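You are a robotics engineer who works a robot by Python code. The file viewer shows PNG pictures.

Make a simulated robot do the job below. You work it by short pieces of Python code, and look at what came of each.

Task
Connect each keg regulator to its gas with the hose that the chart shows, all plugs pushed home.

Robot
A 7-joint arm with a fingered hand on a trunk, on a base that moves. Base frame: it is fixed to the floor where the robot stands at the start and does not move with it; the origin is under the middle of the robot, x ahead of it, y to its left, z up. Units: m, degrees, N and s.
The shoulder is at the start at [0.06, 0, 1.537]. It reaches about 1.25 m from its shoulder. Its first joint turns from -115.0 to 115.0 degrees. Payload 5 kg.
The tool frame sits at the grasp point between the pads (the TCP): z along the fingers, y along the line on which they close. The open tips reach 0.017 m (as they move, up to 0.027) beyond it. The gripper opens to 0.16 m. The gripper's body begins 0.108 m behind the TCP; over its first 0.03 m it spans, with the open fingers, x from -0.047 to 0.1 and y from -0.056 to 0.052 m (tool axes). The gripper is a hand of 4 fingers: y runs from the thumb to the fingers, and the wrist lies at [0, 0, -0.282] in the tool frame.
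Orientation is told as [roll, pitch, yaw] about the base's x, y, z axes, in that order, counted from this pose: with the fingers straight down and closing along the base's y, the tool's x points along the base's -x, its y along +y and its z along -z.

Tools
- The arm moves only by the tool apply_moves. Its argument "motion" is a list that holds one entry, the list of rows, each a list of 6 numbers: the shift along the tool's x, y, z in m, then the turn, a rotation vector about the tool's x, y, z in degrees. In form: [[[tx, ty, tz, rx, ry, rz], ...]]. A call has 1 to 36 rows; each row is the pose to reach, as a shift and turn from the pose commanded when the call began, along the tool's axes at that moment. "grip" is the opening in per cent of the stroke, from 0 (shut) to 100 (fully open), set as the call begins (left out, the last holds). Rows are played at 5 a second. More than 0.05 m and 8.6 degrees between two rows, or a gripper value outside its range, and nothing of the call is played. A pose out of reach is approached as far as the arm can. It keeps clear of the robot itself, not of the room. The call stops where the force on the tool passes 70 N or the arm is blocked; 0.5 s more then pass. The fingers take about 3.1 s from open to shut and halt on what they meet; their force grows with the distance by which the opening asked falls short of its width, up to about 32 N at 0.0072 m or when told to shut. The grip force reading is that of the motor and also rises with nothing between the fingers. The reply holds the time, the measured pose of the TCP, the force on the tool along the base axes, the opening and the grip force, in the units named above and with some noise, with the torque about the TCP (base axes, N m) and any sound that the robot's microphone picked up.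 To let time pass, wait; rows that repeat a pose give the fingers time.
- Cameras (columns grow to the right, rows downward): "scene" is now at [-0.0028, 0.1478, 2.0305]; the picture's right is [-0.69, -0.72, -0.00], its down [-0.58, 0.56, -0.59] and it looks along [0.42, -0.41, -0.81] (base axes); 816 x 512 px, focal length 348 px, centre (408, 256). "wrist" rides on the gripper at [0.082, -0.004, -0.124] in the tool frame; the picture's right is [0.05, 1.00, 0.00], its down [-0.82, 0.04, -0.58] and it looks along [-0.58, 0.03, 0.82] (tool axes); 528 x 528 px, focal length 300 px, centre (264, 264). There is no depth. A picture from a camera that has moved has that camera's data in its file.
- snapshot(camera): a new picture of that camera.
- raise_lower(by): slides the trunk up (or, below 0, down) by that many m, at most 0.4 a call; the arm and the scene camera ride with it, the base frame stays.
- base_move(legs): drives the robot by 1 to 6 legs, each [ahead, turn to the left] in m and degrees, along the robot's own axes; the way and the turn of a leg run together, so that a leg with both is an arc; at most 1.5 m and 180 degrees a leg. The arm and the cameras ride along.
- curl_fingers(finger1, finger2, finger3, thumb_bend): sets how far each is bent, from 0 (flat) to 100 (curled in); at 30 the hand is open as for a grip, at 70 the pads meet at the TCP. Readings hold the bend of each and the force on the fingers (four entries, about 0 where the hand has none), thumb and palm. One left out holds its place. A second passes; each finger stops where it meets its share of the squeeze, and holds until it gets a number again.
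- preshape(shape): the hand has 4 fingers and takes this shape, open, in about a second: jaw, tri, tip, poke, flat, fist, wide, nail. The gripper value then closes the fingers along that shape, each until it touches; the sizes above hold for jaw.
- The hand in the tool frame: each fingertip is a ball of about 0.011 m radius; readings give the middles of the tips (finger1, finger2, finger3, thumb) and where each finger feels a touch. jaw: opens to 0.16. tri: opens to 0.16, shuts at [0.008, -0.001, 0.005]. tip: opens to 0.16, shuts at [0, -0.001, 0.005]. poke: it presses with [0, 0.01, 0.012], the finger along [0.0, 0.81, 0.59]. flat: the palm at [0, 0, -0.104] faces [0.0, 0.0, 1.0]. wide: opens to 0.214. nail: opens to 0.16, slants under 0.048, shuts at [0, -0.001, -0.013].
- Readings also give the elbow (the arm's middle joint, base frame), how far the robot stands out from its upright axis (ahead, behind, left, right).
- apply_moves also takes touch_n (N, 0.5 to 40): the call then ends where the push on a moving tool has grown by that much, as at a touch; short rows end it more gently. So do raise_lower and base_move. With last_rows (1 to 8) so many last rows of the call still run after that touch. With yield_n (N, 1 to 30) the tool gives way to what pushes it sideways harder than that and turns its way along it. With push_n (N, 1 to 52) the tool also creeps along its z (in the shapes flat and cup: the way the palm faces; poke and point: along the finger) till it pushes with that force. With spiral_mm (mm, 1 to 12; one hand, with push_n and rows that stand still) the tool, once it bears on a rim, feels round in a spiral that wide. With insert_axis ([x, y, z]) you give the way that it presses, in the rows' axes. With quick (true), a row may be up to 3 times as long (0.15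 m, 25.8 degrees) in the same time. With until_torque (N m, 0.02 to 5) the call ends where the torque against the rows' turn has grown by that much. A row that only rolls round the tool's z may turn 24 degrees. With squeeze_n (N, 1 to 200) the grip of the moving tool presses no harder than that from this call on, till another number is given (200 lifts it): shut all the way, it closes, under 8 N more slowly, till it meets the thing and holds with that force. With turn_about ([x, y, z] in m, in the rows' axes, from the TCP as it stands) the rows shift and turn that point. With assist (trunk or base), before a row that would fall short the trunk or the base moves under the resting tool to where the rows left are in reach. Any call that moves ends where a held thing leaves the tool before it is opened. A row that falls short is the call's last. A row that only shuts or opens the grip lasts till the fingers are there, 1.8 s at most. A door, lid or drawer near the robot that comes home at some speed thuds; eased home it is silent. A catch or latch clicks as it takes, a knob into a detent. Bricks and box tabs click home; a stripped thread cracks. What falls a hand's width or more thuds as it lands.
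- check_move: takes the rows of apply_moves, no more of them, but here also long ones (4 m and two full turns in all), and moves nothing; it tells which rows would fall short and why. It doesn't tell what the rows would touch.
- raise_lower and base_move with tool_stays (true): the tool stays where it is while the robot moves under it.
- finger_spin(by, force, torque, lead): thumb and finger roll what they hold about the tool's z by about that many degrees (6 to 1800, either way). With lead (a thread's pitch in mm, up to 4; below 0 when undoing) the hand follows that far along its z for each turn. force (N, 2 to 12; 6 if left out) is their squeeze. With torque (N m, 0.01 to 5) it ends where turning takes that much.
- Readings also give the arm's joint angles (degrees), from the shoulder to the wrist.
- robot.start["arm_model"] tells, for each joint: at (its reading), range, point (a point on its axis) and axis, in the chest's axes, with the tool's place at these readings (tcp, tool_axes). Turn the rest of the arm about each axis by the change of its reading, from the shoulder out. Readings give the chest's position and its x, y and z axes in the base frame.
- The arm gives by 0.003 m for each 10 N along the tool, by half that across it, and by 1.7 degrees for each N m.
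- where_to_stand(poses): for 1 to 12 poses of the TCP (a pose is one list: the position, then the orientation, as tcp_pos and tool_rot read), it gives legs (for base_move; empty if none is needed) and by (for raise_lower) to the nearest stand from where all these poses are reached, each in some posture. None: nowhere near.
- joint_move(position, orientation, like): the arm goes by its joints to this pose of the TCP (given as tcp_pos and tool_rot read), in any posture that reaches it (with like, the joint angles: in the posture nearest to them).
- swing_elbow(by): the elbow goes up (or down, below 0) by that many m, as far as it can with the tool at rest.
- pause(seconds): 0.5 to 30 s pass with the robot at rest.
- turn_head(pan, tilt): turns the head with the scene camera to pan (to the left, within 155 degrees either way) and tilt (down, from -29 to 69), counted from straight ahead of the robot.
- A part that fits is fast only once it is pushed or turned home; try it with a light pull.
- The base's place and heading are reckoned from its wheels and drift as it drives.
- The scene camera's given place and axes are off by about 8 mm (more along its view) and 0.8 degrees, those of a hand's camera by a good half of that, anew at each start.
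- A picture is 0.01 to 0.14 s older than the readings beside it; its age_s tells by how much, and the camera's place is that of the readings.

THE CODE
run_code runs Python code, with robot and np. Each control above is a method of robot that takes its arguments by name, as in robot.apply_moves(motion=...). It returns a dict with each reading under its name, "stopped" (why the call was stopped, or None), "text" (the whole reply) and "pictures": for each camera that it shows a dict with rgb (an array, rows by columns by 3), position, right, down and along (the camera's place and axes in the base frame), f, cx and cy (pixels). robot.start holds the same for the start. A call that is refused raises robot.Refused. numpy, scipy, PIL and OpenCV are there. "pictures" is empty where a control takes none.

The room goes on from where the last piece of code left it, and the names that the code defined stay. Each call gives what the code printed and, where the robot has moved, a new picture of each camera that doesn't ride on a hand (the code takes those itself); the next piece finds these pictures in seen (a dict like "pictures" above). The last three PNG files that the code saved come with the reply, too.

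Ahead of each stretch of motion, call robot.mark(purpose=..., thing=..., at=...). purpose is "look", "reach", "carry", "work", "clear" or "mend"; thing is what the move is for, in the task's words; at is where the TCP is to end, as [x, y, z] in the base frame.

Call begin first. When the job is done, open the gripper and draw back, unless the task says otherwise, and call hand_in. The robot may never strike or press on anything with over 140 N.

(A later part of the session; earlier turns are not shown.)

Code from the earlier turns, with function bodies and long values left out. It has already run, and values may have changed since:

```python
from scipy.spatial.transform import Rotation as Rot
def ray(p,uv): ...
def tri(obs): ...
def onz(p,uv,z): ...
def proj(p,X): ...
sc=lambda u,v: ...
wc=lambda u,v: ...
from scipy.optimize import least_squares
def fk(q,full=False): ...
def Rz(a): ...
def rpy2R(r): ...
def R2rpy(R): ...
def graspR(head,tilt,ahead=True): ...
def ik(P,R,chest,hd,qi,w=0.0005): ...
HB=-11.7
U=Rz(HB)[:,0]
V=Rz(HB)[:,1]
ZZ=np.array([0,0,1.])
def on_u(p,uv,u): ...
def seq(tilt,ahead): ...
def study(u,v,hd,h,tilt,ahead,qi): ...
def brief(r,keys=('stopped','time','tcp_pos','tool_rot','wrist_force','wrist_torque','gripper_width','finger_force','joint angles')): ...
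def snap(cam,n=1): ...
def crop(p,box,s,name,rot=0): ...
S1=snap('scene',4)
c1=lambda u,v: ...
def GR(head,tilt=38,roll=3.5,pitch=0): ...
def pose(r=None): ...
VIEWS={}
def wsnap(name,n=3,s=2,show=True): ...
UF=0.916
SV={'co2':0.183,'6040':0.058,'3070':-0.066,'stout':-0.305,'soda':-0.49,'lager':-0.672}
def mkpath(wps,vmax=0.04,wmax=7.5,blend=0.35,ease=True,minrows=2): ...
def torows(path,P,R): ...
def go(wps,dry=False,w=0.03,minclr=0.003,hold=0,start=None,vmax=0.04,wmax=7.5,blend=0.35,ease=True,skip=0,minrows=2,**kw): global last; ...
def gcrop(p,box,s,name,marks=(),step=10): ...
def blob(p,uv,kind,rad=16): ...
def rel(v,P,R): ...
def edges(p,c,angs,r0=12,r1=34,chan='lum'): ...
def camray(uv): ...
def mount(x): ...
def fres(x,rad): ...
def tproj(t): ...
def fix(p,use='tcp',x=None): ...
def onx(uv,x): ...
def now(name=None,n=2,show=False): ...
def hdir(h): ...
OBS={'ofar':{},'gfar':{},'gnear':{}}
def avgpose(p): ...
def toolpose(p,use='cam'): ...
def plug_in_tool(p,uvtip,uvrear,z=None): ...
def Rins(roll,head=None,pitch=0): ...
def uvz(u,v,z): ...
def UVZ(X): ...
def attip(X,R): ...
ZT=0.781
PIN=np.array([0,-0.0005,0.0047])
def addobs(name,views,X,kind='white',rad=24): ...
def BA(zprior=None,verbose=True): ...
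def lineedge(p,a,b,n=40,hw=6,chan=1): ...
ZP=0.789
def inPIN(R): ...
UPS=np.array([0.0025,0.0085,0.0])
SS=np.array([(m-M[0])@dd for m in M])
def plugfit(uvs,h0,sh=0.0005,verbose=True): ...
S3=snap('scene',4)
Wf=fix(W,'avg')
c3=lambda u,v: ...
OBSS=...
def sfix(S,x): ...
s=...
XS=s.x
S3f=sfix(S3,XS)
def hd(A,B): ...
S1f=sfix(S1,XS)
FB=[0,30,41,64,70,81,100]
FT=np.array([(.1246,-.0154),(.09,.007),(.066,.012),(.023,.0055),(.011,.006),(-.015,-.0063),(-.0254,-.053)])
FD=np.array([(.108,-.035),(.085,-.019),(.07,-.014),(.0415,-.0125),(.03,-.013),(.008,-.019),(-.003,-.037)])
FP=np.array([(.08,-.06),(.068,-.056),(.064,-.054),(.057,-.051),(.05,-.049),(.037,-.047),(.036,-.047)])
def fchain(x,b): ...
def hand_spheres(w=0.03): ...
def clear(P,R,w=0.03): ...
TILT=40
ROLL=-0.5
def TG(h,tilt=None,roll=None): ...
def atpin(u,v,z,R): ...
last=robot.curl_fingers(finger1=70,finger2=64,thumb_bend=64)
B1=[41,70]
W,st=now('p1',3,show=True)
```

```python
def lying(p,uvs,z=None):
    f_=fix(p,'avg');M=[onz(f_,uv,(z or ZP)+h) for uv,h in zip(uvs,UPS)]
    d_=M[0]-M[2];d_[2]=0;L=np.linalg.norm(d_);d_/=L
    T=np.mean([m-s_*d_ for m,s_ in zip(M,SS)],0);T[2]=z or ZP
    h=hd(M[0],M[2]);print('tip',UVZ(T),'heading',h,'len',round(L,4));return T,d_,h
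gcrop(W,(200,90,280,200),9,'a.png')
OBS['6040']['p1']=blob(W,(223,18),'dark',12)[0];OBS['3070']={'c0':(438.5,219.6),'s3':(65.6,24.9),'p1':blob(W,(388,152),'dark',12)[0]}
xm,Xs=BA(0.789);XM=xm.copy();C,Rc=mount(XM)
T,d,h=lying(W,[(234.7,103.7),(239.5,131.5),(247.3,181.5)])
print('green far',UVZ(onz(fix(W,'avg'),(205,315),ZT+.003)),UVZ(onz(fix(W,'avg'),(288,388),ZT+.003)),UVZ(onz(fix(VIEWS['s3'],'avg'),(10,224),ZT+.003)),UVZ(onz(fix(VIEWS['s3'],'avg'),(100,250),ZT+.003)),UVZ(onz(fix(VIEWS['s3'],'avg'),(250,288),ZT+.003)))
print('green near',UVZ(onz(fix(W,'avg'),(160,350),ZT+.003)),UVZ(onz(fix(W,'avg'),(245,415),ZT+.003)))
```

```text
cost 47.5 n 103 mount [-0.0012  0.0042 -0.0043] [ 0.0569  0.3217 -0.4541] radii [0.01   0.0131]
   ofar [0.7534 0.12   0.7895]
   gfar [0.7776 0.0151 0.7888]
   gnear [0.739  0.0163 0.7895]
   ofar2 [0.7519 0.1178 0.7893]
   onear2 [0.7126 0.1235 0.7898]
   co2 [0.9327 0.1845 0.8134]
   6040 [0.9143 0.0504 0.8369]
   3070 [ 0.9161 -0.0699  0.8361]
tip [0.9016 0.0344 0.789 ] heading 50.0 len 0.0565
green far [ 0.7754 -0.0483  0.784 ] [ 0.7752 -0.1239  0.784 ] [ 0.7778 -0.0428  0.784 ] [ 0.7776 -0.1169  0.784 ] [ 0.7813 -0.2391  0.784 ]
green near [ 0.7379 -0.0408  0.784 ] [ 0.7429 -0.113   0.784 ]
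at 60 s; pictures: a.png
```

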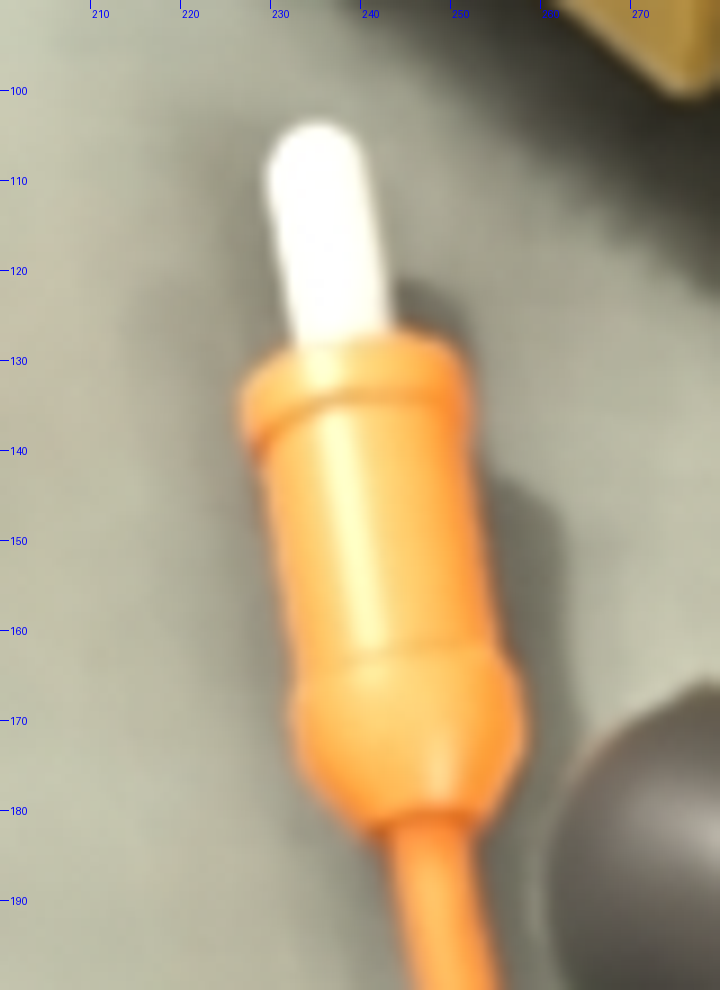

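```python
print('f1 pip',onx((407,226),.043),'dip',onx((330,182),.0415),'PIN px',tproj(PIN))
B1=[70]
Pg=T-0.0410*d;Rg=TG(45);u_,v_,_=UVZ(Pg)
print(clear(*atpin(u_,v_,.7955,Rg),w=.024))
go([atpin(u_-.012,v_-.014,.816,TG(43)),atpin(u_-.001,v_-.001,.804,Rg)],start=toolpose(W,'avg'),vmax=0.008,w=.024,minclr=0,touch_n=5)
print(last['finger forces'],last.get('touch'))
W,st=now('p2',3,show=True);print(UVZ(toolpose(W,'avg')[0]+st[1]@PIN))
gcrop(W,(150,130,350,310),6,'a.png')
```

```text
f1 pip [ 0.043   0.0433 -0.0523] dip [ 0.0415  0.0281 -0.0154] PIN px [253.0692 242.9795]
{'table': 0.0012991065589461719, 'board/blocks': -0.0010993267797371389}
12 rows, clearance {'table': 0.0098, 'board/blocks': -0.0002}
Traceback (most recent call last):
  File "code50", line 6, in <module>
    go([atpin(u_-.012,v_-.014,.816,TG(43)),atpin(u_-.001,v_-.001,.804,Rg)],start=toolpose(W,'avg'),vmax=0.008,w=.024,minclr=0,touch_n=5)
    ~~^^^^^^^^^^^^^^^^^^^^^^^^^^^^^^^^^^^^^^^^^^^^^^^^^^^^^^^^^^^^^^^^^^^^^^^^^^^^^^^^^^^^^^^^^^^^^^^^^^^^^^^^^^^^^^^^^^^^^^^^^^^^^^^^^^
  File "code14", line 55, in go
    assert m['board/blocks']>minclr,'too close'
           ^^^^^^^^^^^^^^^^^^^^^^^^
AssertionError: too close
at 60 s; pictures: none, as the robot has not moved
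```

```python
FP[4]=(.0433,-.052);FD[4]=(.028,-.015)
Rg=TG(43);P_,R_=atpin(u_,v_,.7955,Rg)
print(sorted([(round((P_+R_@c)@U+r_,4),tuple(np.round(c,3))) for c,r_ in hand_spheres(.024)])[-4:])
go([atpin(u_-.012,v_-.014,.816,TG(42)),atpin(u_-.001,v_-.001,.804,Rg)],start=toolpose(W,'avg'),vmax=0.008,w=.024,minclr=0.001,touch_n=5)
print(last['finger forces'],last.get('touch'))
W,st=now('p2',3,show=True);print(UVZ(toolpose(W,'avg')[0]+st[1]@PIN))
gcrop(W,(150,130,350,310),6,'a.png')
```

```text
[(np.float64(0.9121), (np.float64(0.03), np.float64(0.036), np.float64(-0.034))), (np.float64(0.9127), (np.float64(0.03), np.float64(0.011), np.float64(0.006))), (np.float64(0.9146), (np.float64(0.03), np.float64(0.02), np.float64(-0.004))), (np.float64(0.9155), (np.float64(0.03), np.float64(0.028), np.float64(-0.015)))]
12 rows, clearance {'table': 0.0098, 'board/blocks': 0.0043}
{'stopped': None, 'time': 63.6, 'tcp_pos': [0.8535, -0.1755, 0.8066], 'tool_rot': [-0.6, 39.7, -149.2], 'wrist_force': [0.4, 0.4, -0.5], 'wrist_torque': [-0.02, -0.02, 0.01], 'gripper_width': 0.0313, 'finger_force': 0.1, 'joint angles': [-4.5, 66.7, 8.1, 106.8, -32.9, -30.0, 86.6]}
[0.0, 0.0, 0.1, 0.1, 0.0, 0.0] None
[0.8727 0.0033 0.8029]
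at 64 s; pictures: scene, w.png, a.png
```

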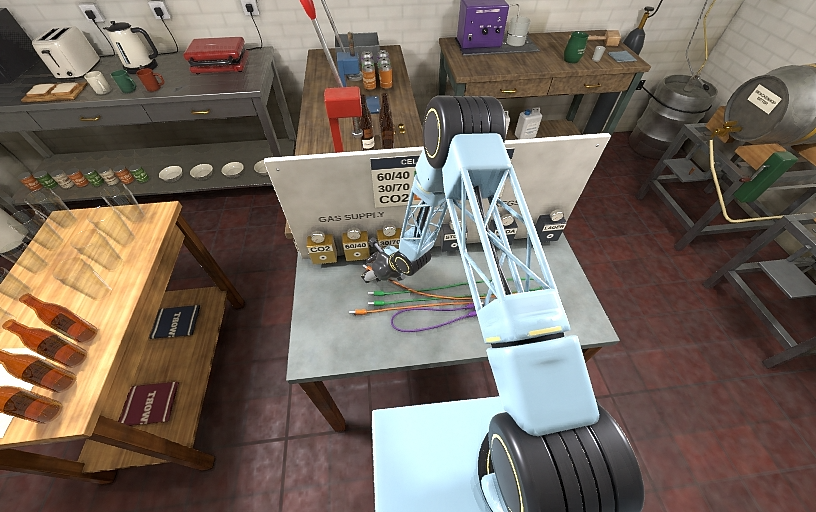

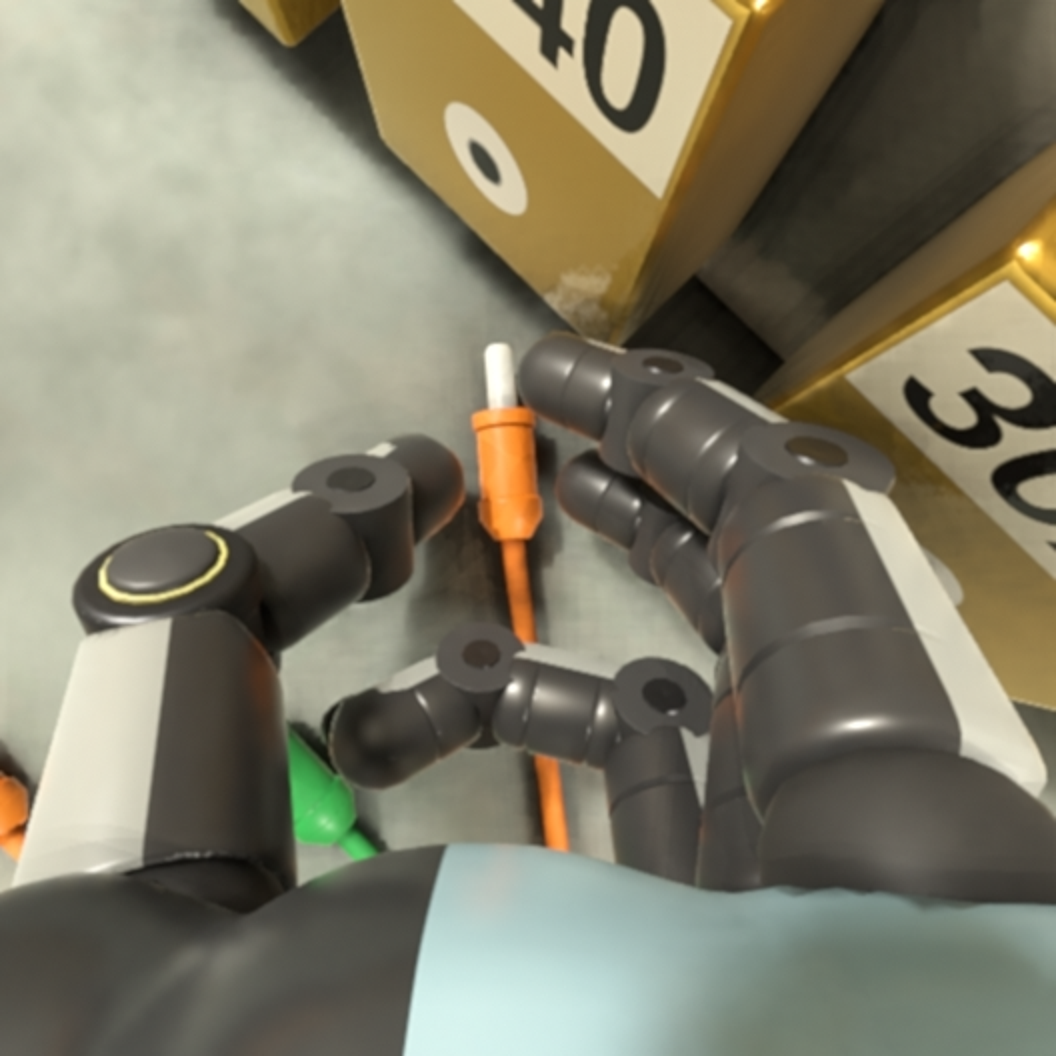

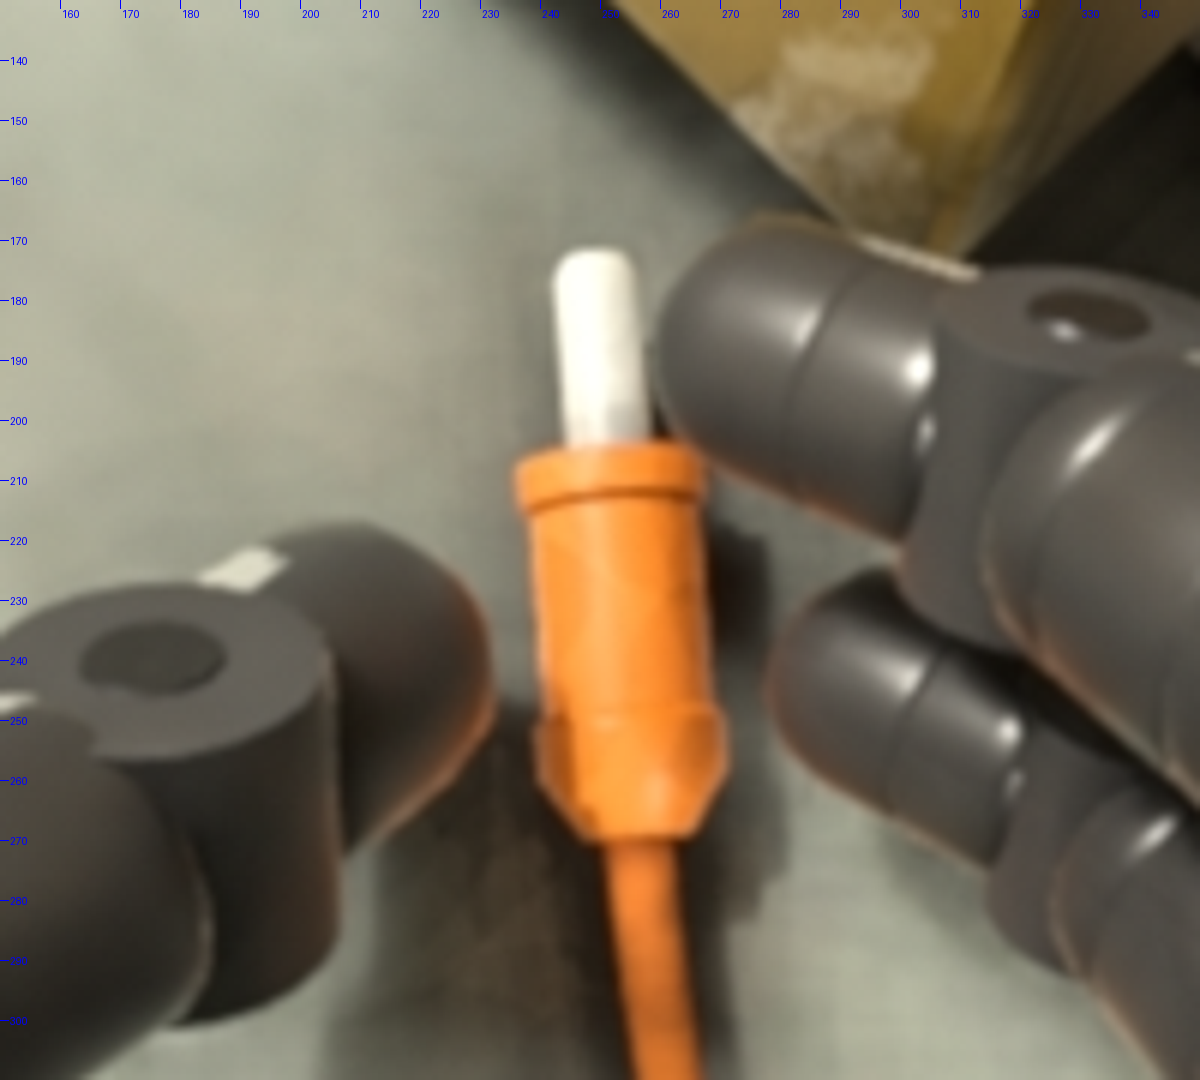

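```python
P,R=toolpose(W,'avg');pin=P+R@PIN;Rg=TG(46)
go([(pin+0.002*d-0.011*ZZ-Rg@PIN,Rg)],start=(P,R),vmax=0.003,w=.024,minclr=-0.001,touch_n=2.5,ease=False)
print(last['finger forces'],last.get('touch'))
W,st=now('p3',2);print(UVZ(toolpose(W,'avg')[0]+st[1]@PIN))
last=robot.curl_fingers(finger2=68.5,thumb_bend=68.5)
print(last['bend'],last['finger forces'],last.get('touch'),last['fingertips'],last['wrist_force'])
W,st=now('p4',3);print(UVZ(toolpose(W,'avg')[0]+st[1]@PIN))
gcrop(W,(150,130,350,310),6,'a.png')
```

```text
4 rows, clearance {'table': -0.0023, 'board/blocks': 0.0037}
{'stopped': "stopped in row 4: the force on the tool changed by as much as was asked; the commanded pose now lies on the row's line, as far along as the tool got", 'time': 65.0, 'tcp_pos': [0.8553, -0.1749, 0.7985], 'tool_rot': [-1.0, 39.9, -147.1], 'wrist_force': [-0.3, 0.1, 0.7], 'wrist_torque': [0.08, 0.02, -0.01], 'gripper_width': 0.0312, 'finger_force': 0.5, 'joint angles': [-3.5, 67.9, 8.7, 105.4, -36.8, -29.7, 87.5]}
[0.0, 0.0, 0.0, 0.0, 1.1, 0.1] [None, None, None, [-0.008, -0.0271, 0.0186]]
[0.8743 0.0053 0.7949]
[70.0, 67.0, 100.0, 69.0] [0.5, 8.4, 0.0, 0.0, 12.5, 0.0] [[0.0365, 0.0501, -0.0287], [-0.0008, 0.0083, 0.0079], None, [-0.0035, -0.0117, 0.0127]] [[0.0302, 0.01, 0.0056], [-0.0004, 0.0159, 0.0064], [-0.0302, -0.0254, -0.053], [0.0006, -0.018, 0.0061]] [-1.0, 0.0, 4.2]
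[0.8748 0.0056 0.7969]
at 66 s; pictures: scene, a.png
```

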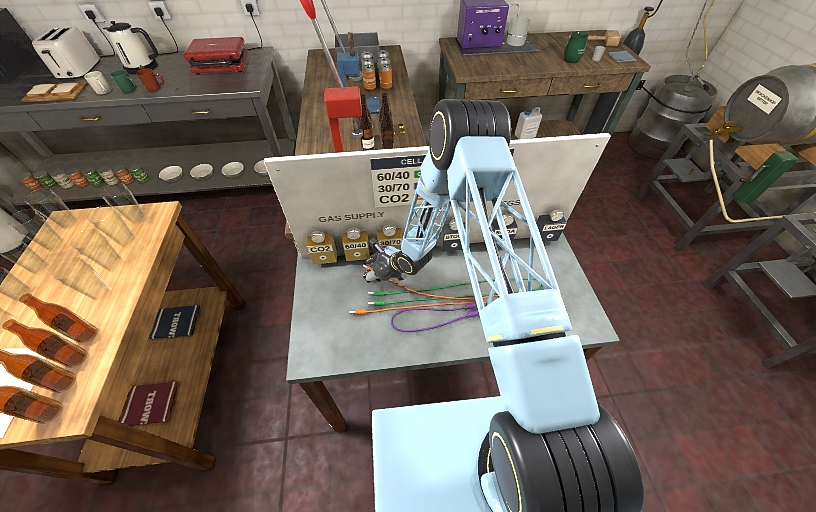

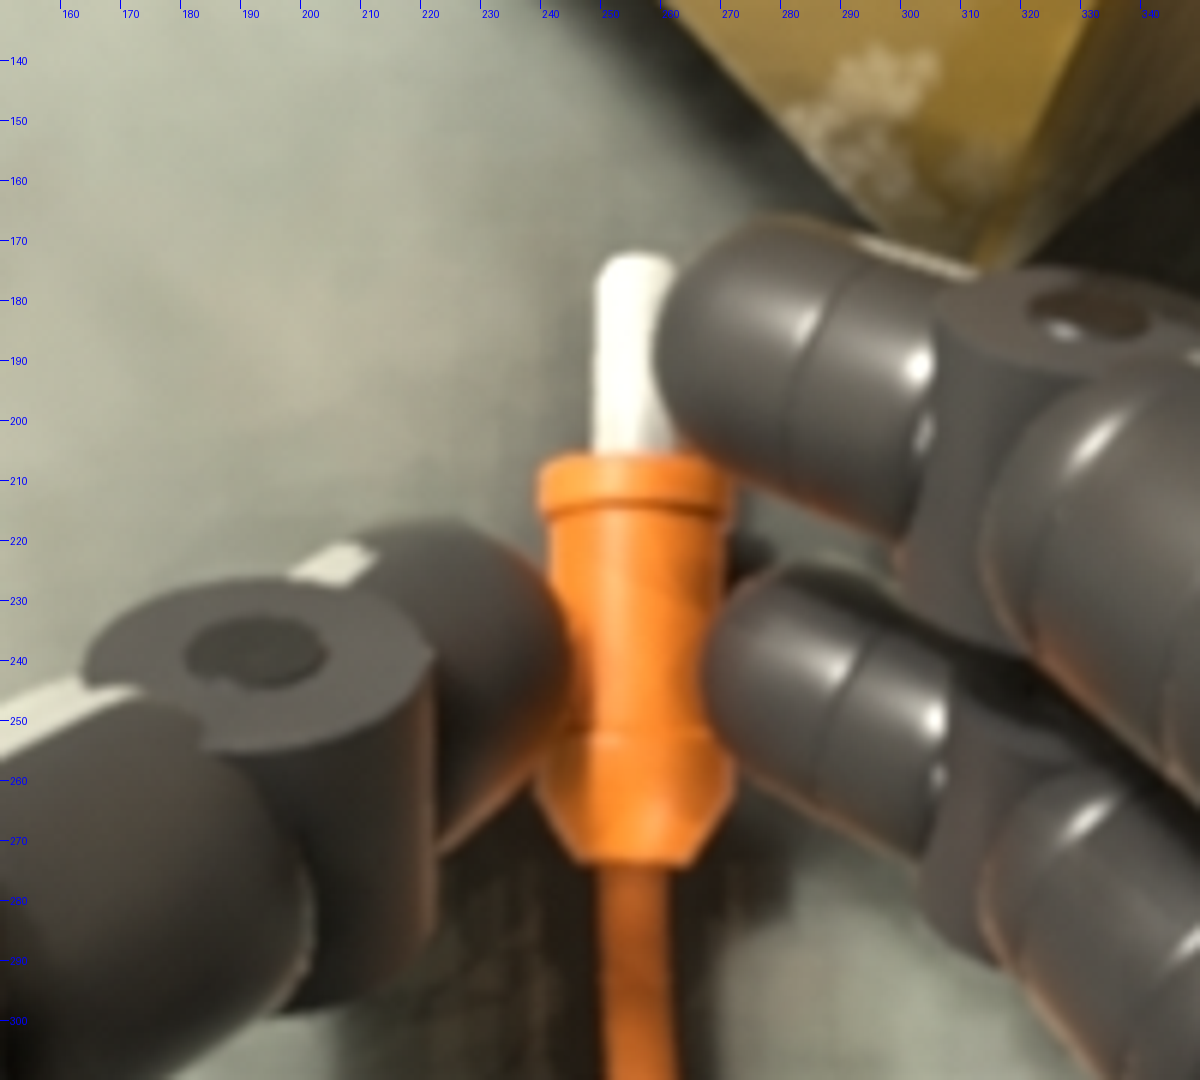

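```python
P,R=toolpose(W,'avg');H0=ZP-(P+R@PIN)[2];print(H0)
Rn=GR(0,TILT,ROLL);FW=Rn.T@np.array([1.,0,0]);LF=Rn.T@np.array([0,1.,0]);UP=Rn.T@ZZ
plugfit([(255.8,172.2),(255.6,213.5),(255.4,273.5)],H0)
robot.mark(purpose='mend',thing='orange hose plug',at=[float(x) for x in uvz(.7765,-.078,.797)])
go([atpin(.858,-.006,.809,TG(48)),atpin(.7765,-.078,.810,TG(68))],start=(P,R),vmax=0.012,wmax=3,w=.016,minclr=0)
print(last['bend'],last['finger forces'],last.get('touch'),last['fingertips'],last['wrist_force'])
W,st=now('p5',3,show=True);print(UVZ(toolpose(W,'avg')[0]+st[1]@PIN))
gcrop(W,(150,130,350,310),6,'a.png')
```

```text
-0.007921968668668455
plug fwd,left,up [ 0.003  -0.0011 -0.008 ] yaw,pitch [ 2.6341 -4.2299] res [-0.1 -0.   0.1 -0.2 -0.1  0.3 -0.2 -0.3]
13 rows, clearance {'table': 0.0056, 'board/blocks': 0.0072}
{'stopped': None, 'time': 69.3, 'tcp_pos': [0.7419, -0.2383, 0.8133], 'tool_rot': [-0.4, 39.5, -124.3], 'wrist_force': [0.2, -0.7, 0.3], 'wrist_torque': [0.01, -0.01, 0.01], 'gripper_width': 0.0266, 'finger_force': 6.8, 'joint angles': [10.1, 65.3, 9.8, 113.4, -72.8, -30.4, 88.7]}
[70.0, 67.0, 100.0, 69.0] [0.0, 6.8, 0.1, 0.0, 7.0, 0.0] [None, [-0.0013, 0.0069, 0.009], None, [-0.0017, -0.0078, 0.0097]] [[0.0302, 0.01, 0.0056], [-0.0004, 0.0159, 0.0064], [-0.0302, -0.0254, -0.053], [-0.0009, -0.0174, 0.0055]] [0.2, -0.7, 0.3]
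[ 0.7751 -0.0794  0.8092]
at 70 s; pictures: scene, w.png, a.png
```

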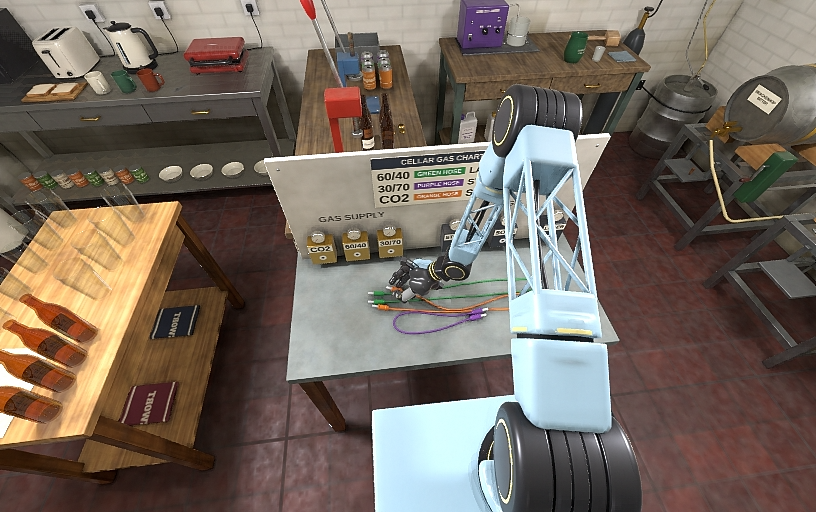

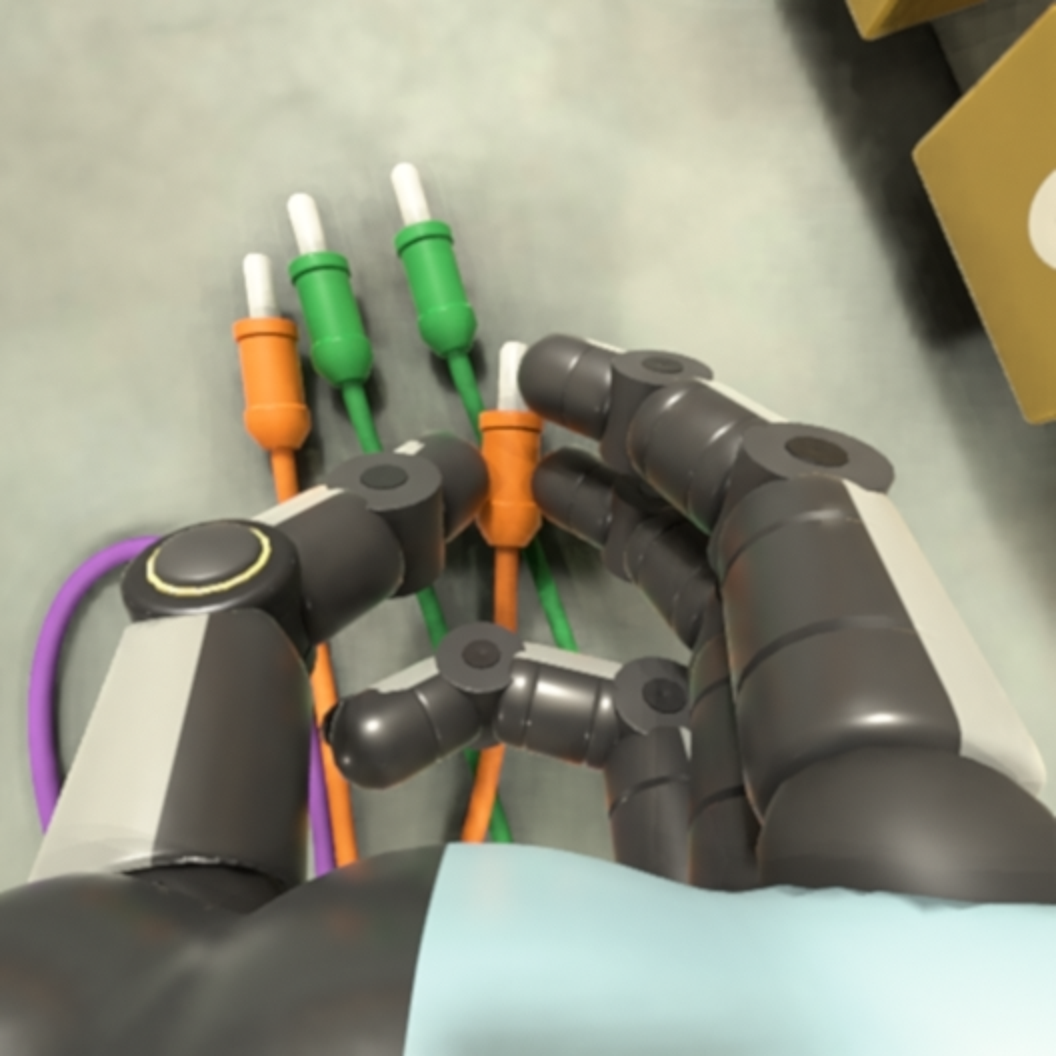

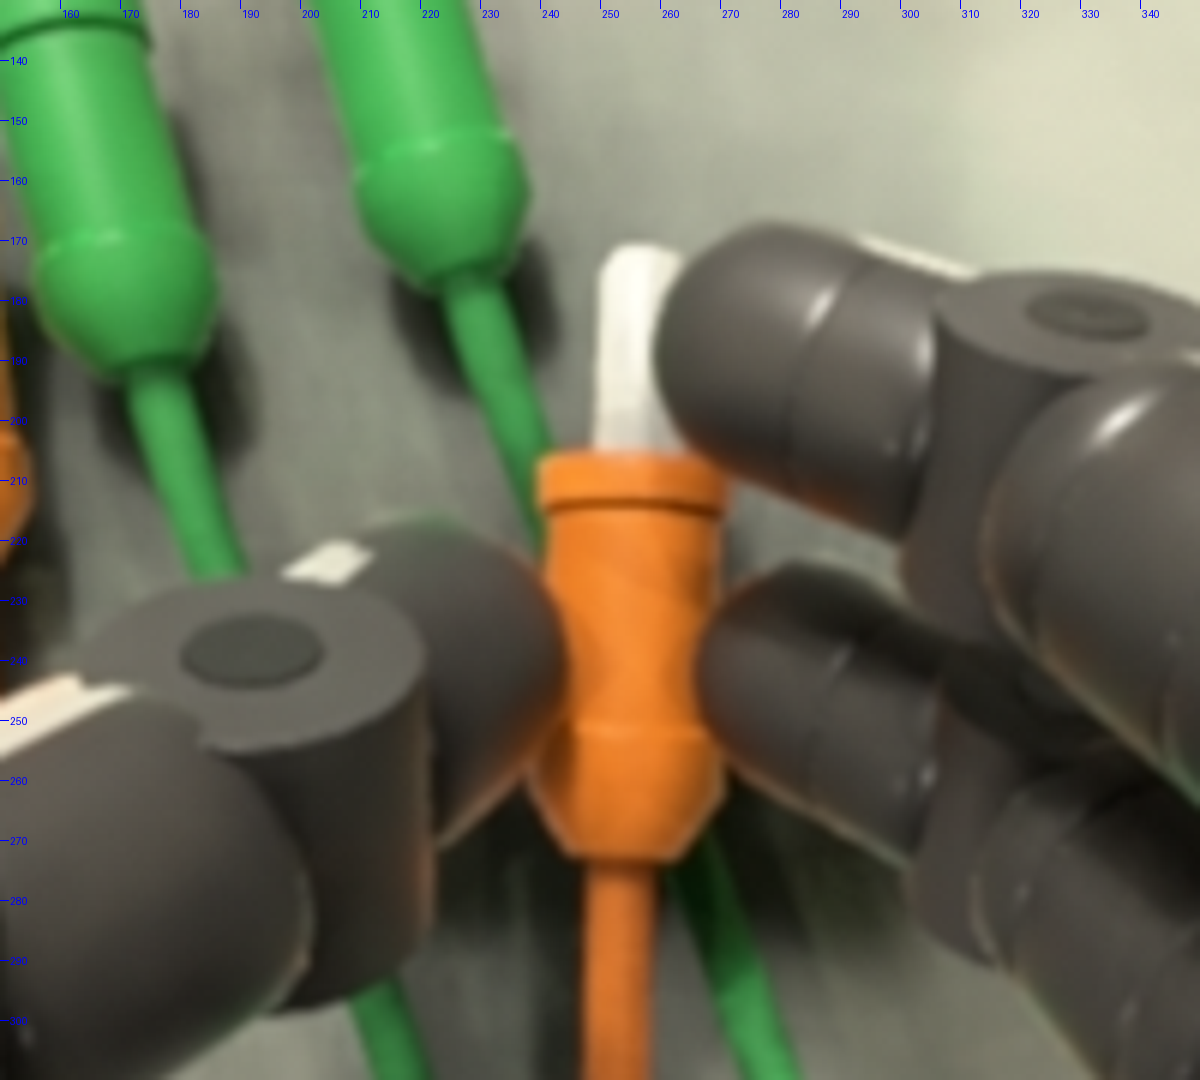

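```python
def rep():
    print('bend',last['bend'],'F',last['finger forces'],'touch',last.get('touch'),'\n tips',last['fingertips'][1],last['fingertips'][3],'wrist',last['wrist_force'],last.get('mean force'),last['wrist_torque'],last.get('sound') or last.get('sounds') or '')
P,R=toolpose(W,'avg')
robot.mark(purpose='work',thing='orange hose plug',at=[float(x) for x in P-0.014*ZZ])
go([(P-0.016*ZZ,R)],start=(P,R),vmax=0.0025,w=.016,touch_n=18,ease=False);rep()
W,st=now('p6',3);print(UVZ(toolpose(W,'avg')[0]+st[1]@PIN))
gcrop(W,(150,130,350,310),6,'a.png')
```

```text
7 rows, clearance {'table': -0.0009, 'board/blocks': 0.0904}
{'stopped': None, 'time': 71.5, 'tcp_pos': [0.7422, -0.2369, 0.7997], 'tool_rot': [-0.7, 39.8, -124.4], 'wrist_force': [-1.6, 1.9, 12.0], 'wrist_torque': [0.16, 0.12, 0.02], 'gripper_width': 0.0262, 'finger_force': 12.3, 'joint angles': [10.3, 67.0, 9.8, 112.2, -73.0, -30.9, 88.2]}
bend [70.0, 66.0, 100.0, 69.0] F [0.0, 7.7, 0.0, 0.1, 16.4, 0.0] touch [None, [0.0001, 0.0097, 0.0084], None, [-0.0042, -0.0138, 0.0134]] 
 tips [-0.0001, 0.0181, 0.0079] [-0.0009, -0.0174, 0.0055] wrist [-1.6, 1.9, 12.0] None [0.16, 0.12, 0.02] 
[ 0.7763 -0.0788  0.7968]
at 73 s; pictures: scene, a.png
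```

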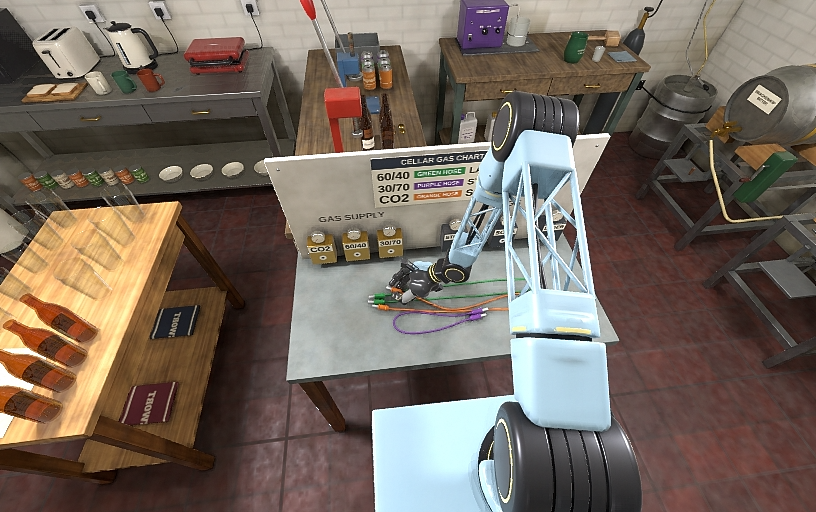

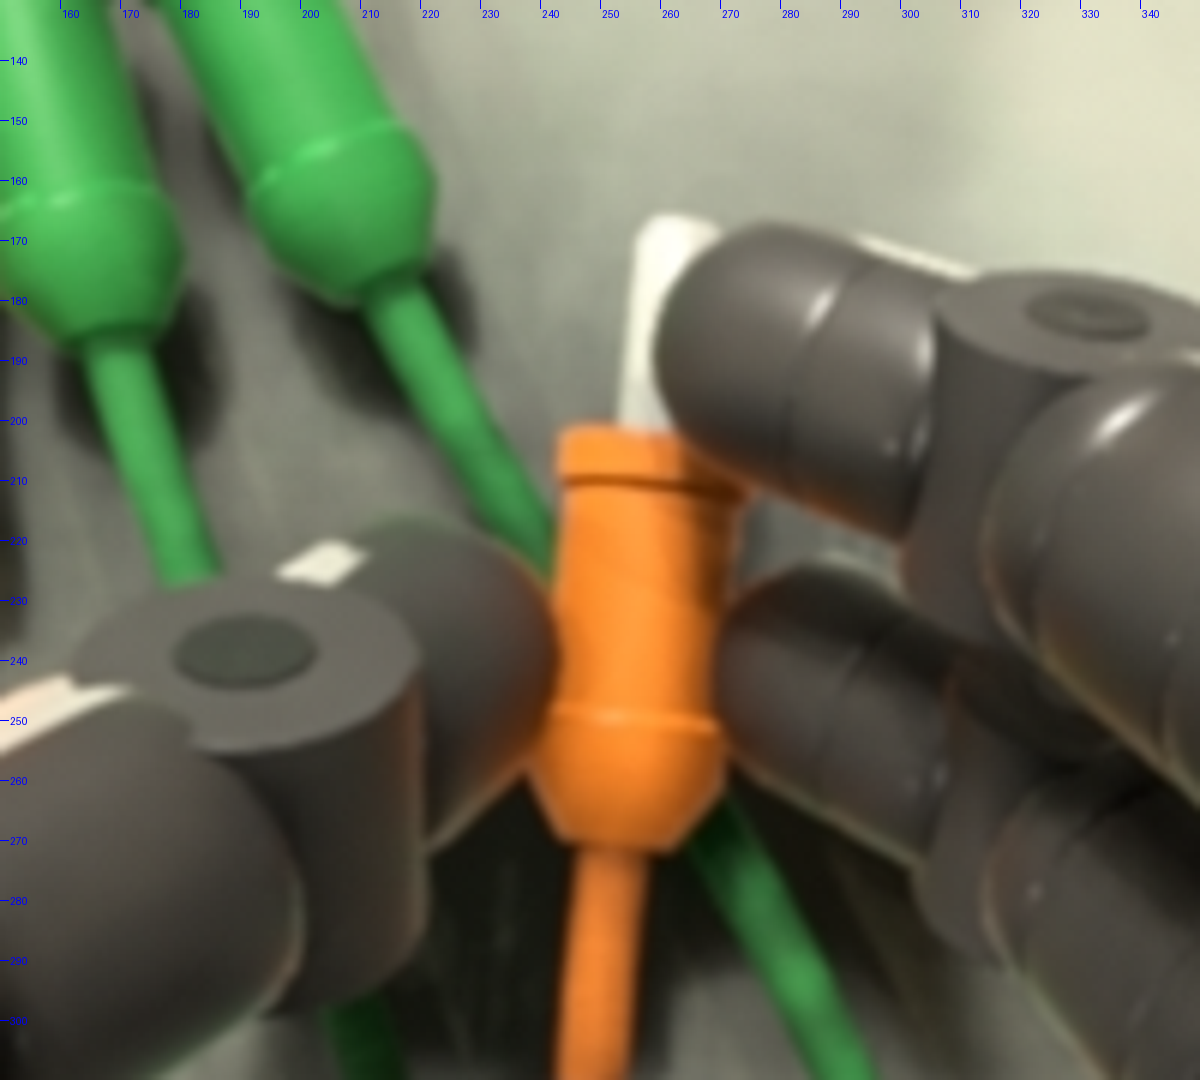

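```python
P,R=toolpose(W,'avg')
robot.mark(purpose='carry',thing='orange hose plug to SODA regulator',at=[float(x) for x in uvz(.895,-.482,.84)])
go([atpin(.782,-.085,.84,TG(58))],start=(P-0.003*ZZ,R),vmax=0.01,wmax=3,w=.016);rep()
last=robot.curl_fingers(finger1=0);rep()
W,st=now('p7',3,show=True);print(UVZ(toolpose(W,'avg')[0]+st[1]@PIN))
gcrop(W,(150,130,350,310),6,'a.png')
S4=snap('scene',4);crop(S4,(320,230,620,370),6,'b.png')
```

```text
7 rows, clearance {'table': 0.0039, 'board/blocks': 0.0898}
{'stopped': None, 'time': 75.6, 'tcp_pos': [0.7459, -0.2433, 0.8431], 'tool_rot': [0.0, 39.8, -133.8], 'wrist_force': [0.3, -0.3, 0.4], 'wrist_torque': [-0.03, 0.04, 0.0], 'gripper_width': 0.0267, 'finger_force': 7.8, 'joint angles': [9.0, 61.6, 9.4, 118.6, -57.3, -32.6, 83.3]}
bend [70.0, 66.0, 100.0, 69.0] F [0.0, 7.9, 0.1, 0.0, 8.0, 0.0] touch [None, [-0.0005, 0.0082, 0.0077], None, [-0.0013, -0.0077, 0.0067]] 
 tips [0.0001, 0.0171, 0.0072] [-0.0009, -0.0174, 0.0055] wrist [0.3, -0.3, 0.4] None [-0.03, 0.04, 0.0] 
bend [43.0, 67.0, 100.0, 69.0] F [0.1, 9.1, 0.0, 0.0, 9.2, 0.0] touch [None, [-0.0002, 0.008, 0.0081], None, [-0.001, -0.0091, 0.0066]] 
 tips [-0.0005, 0.0156, 0.0061] [-0.0001, -0.019, 0.0059] wrist [-0.1, -0.1, 0.5] [-0.06, -0.18, -0.11] [0.02, 0.0, -0.02] 
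[ 0.7808 -0.0841  0.839 ]
at 77 s; pictures: scene, w.png, a.png, b.png
```

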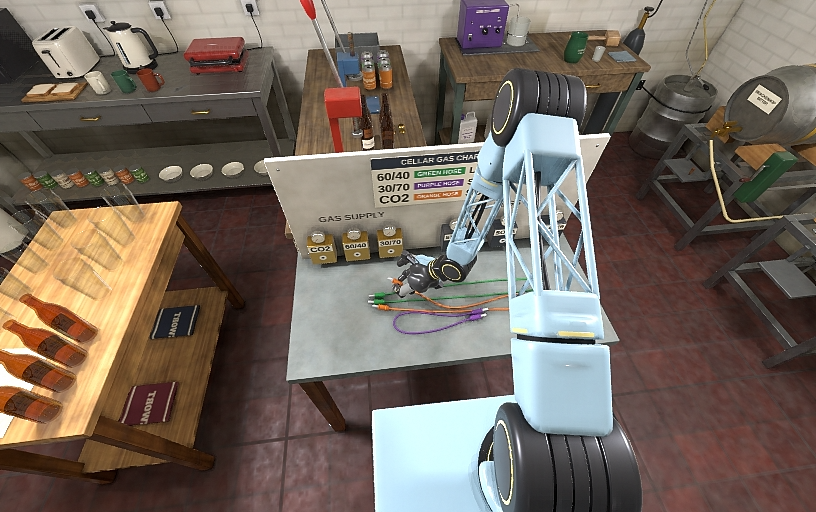

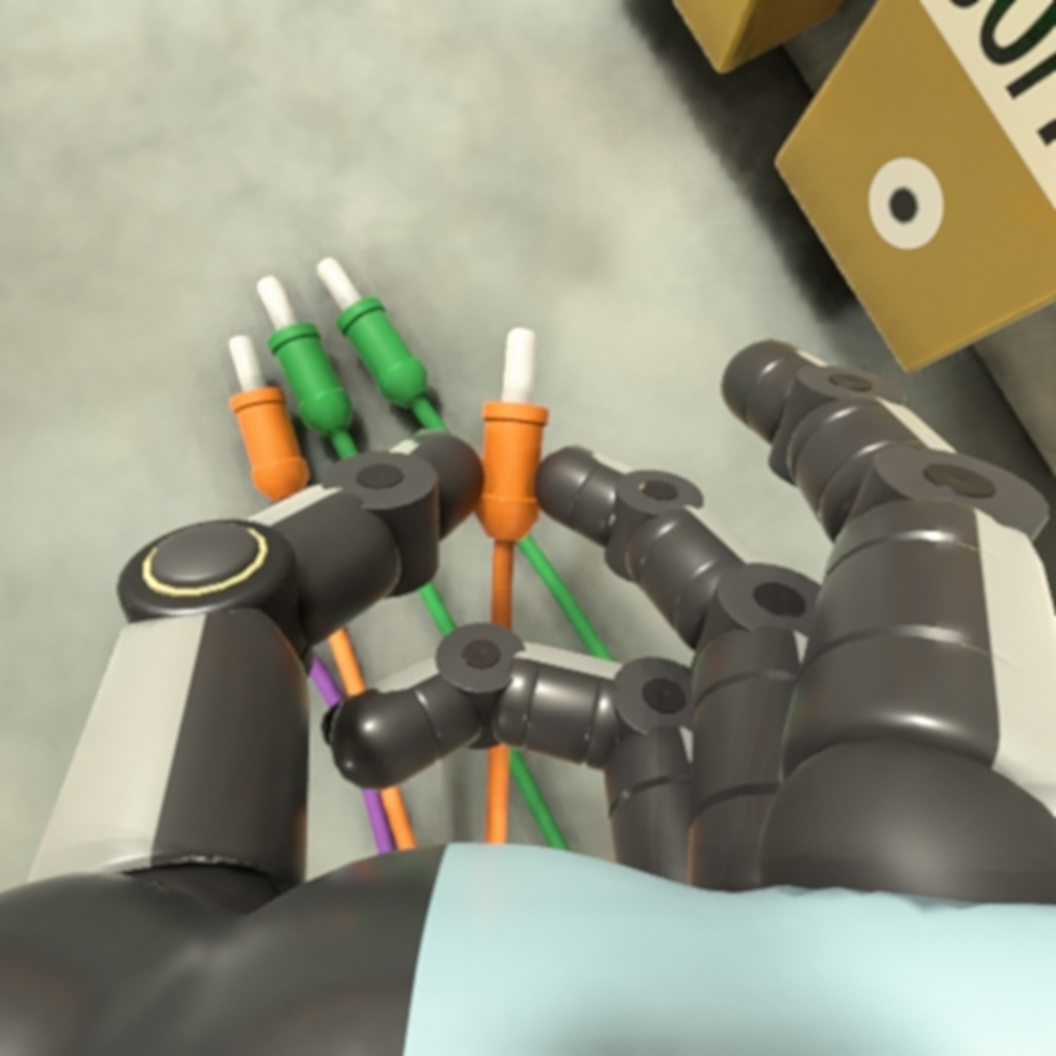

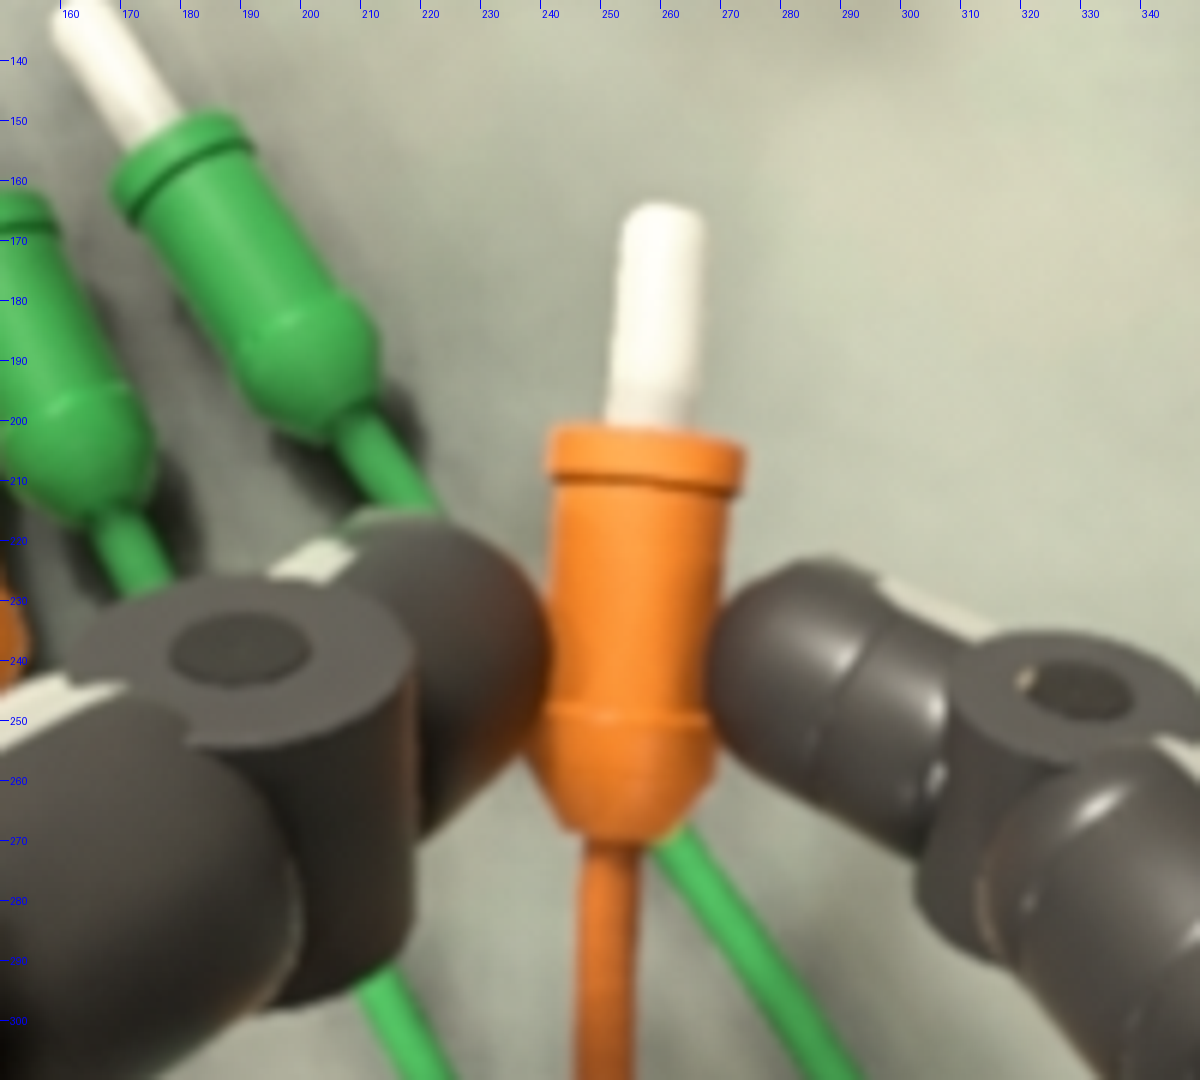

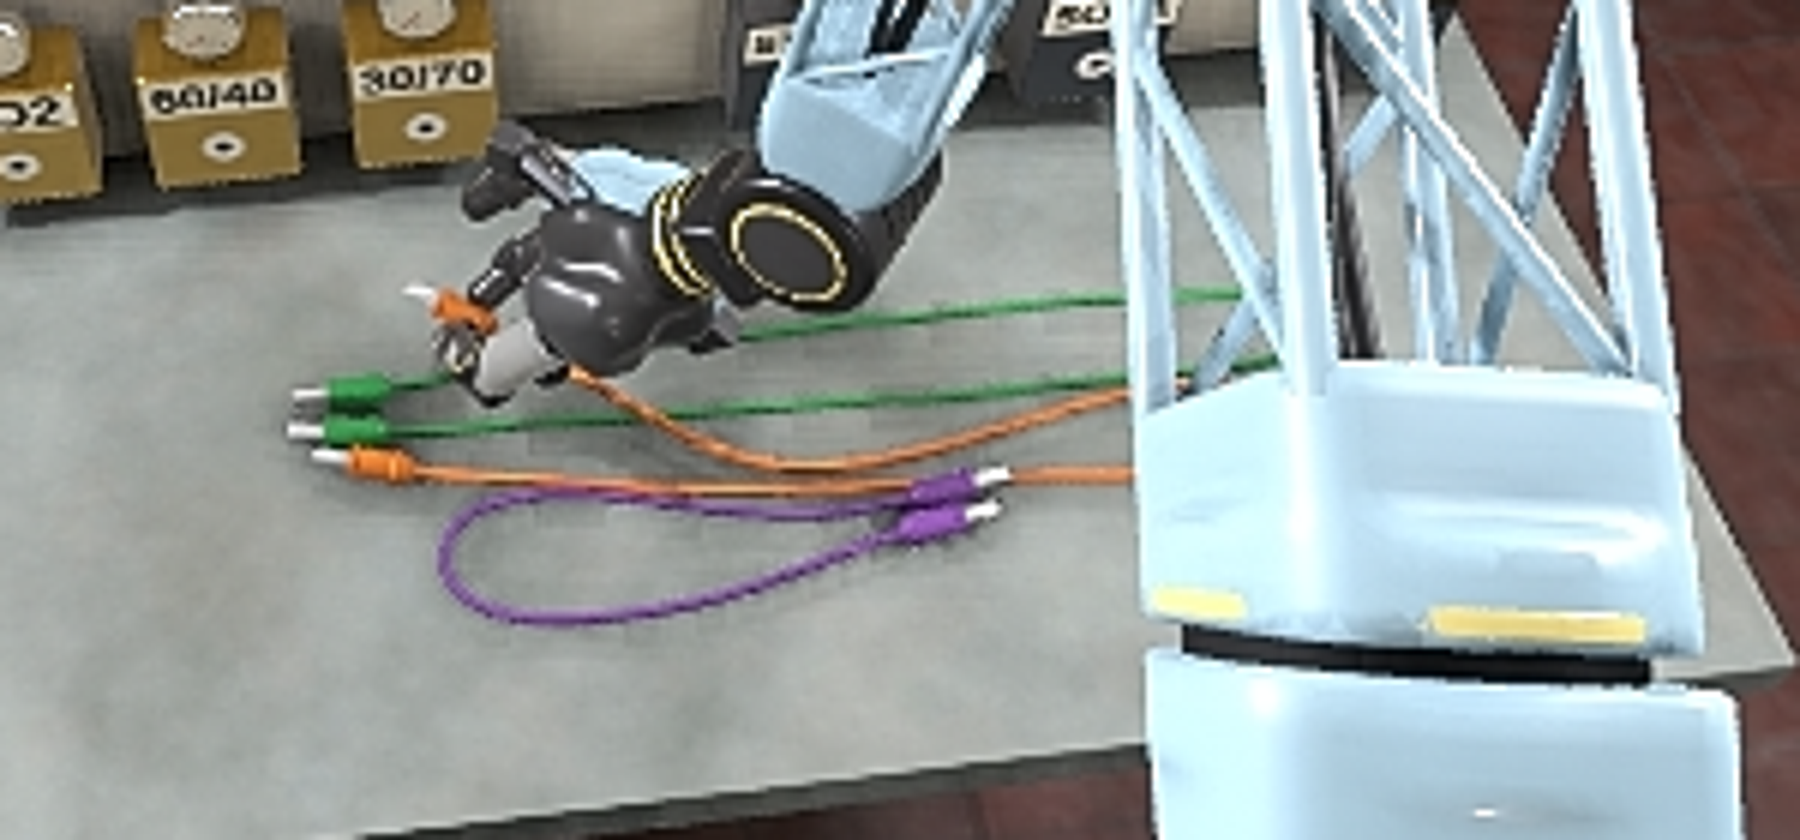

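```python
B1=[0,20,43]
go([atpin(.79,-.13,.865,TG(38)),atpin(.815,-.24,.875,TG(5))],start=toolpose(W,'avg'),vmax=0.016,wmax=4,w=.016);rep()
W,st=now('p8',3,show=True);print(UVZ(toolpose(W,'avg')[0]+st[1]@PIN))
gcrop(W,(150,130,350,310),6,'a.png')
S4=snap('scene',4);crop(S4,(330,230,630,380),6,'b.png')
```

```text
15 rows, clearance {'table': 0.0476, 'board/blocks': 0.0304}
{'stopped': None, 'time': 80.6, 'tcp_pos': [0.7458, -0.4006, 0.8789], 'tool_rot': [-0.9, 40.0, 172.6], 'wrist_force': [0.4, -0.5, 0.0], 'wrist_torque': [-0.02, -0.02, -0.04], 'gripper_width': 0.0831, 'finger_force': 9.3, 'joint angles': [4.6, 56.2, 2.1, 127.4, -6.9, -43.3, 87.7]}
bend [38.0, 68.0, 100.0, 69.0] F [0.1, 9.3, 0.1, 0.0, 9.5, 0.0] touch [None, [-0.0003, 0.0078, 0.0088], None, [-0.0015, -0.0099, 0.0081]] 
 tips [0.0009, 0.0149, 0.0059] [0.0003, -0.0206, 0.0067] wrist [0.4, -0.5, 0.0] None [-0.02, -0.02, -0.04] 
[ 0.8145 -0.2406  0.8749]
at 81 s; pictures: scene, w.png, a.png, b.png
```

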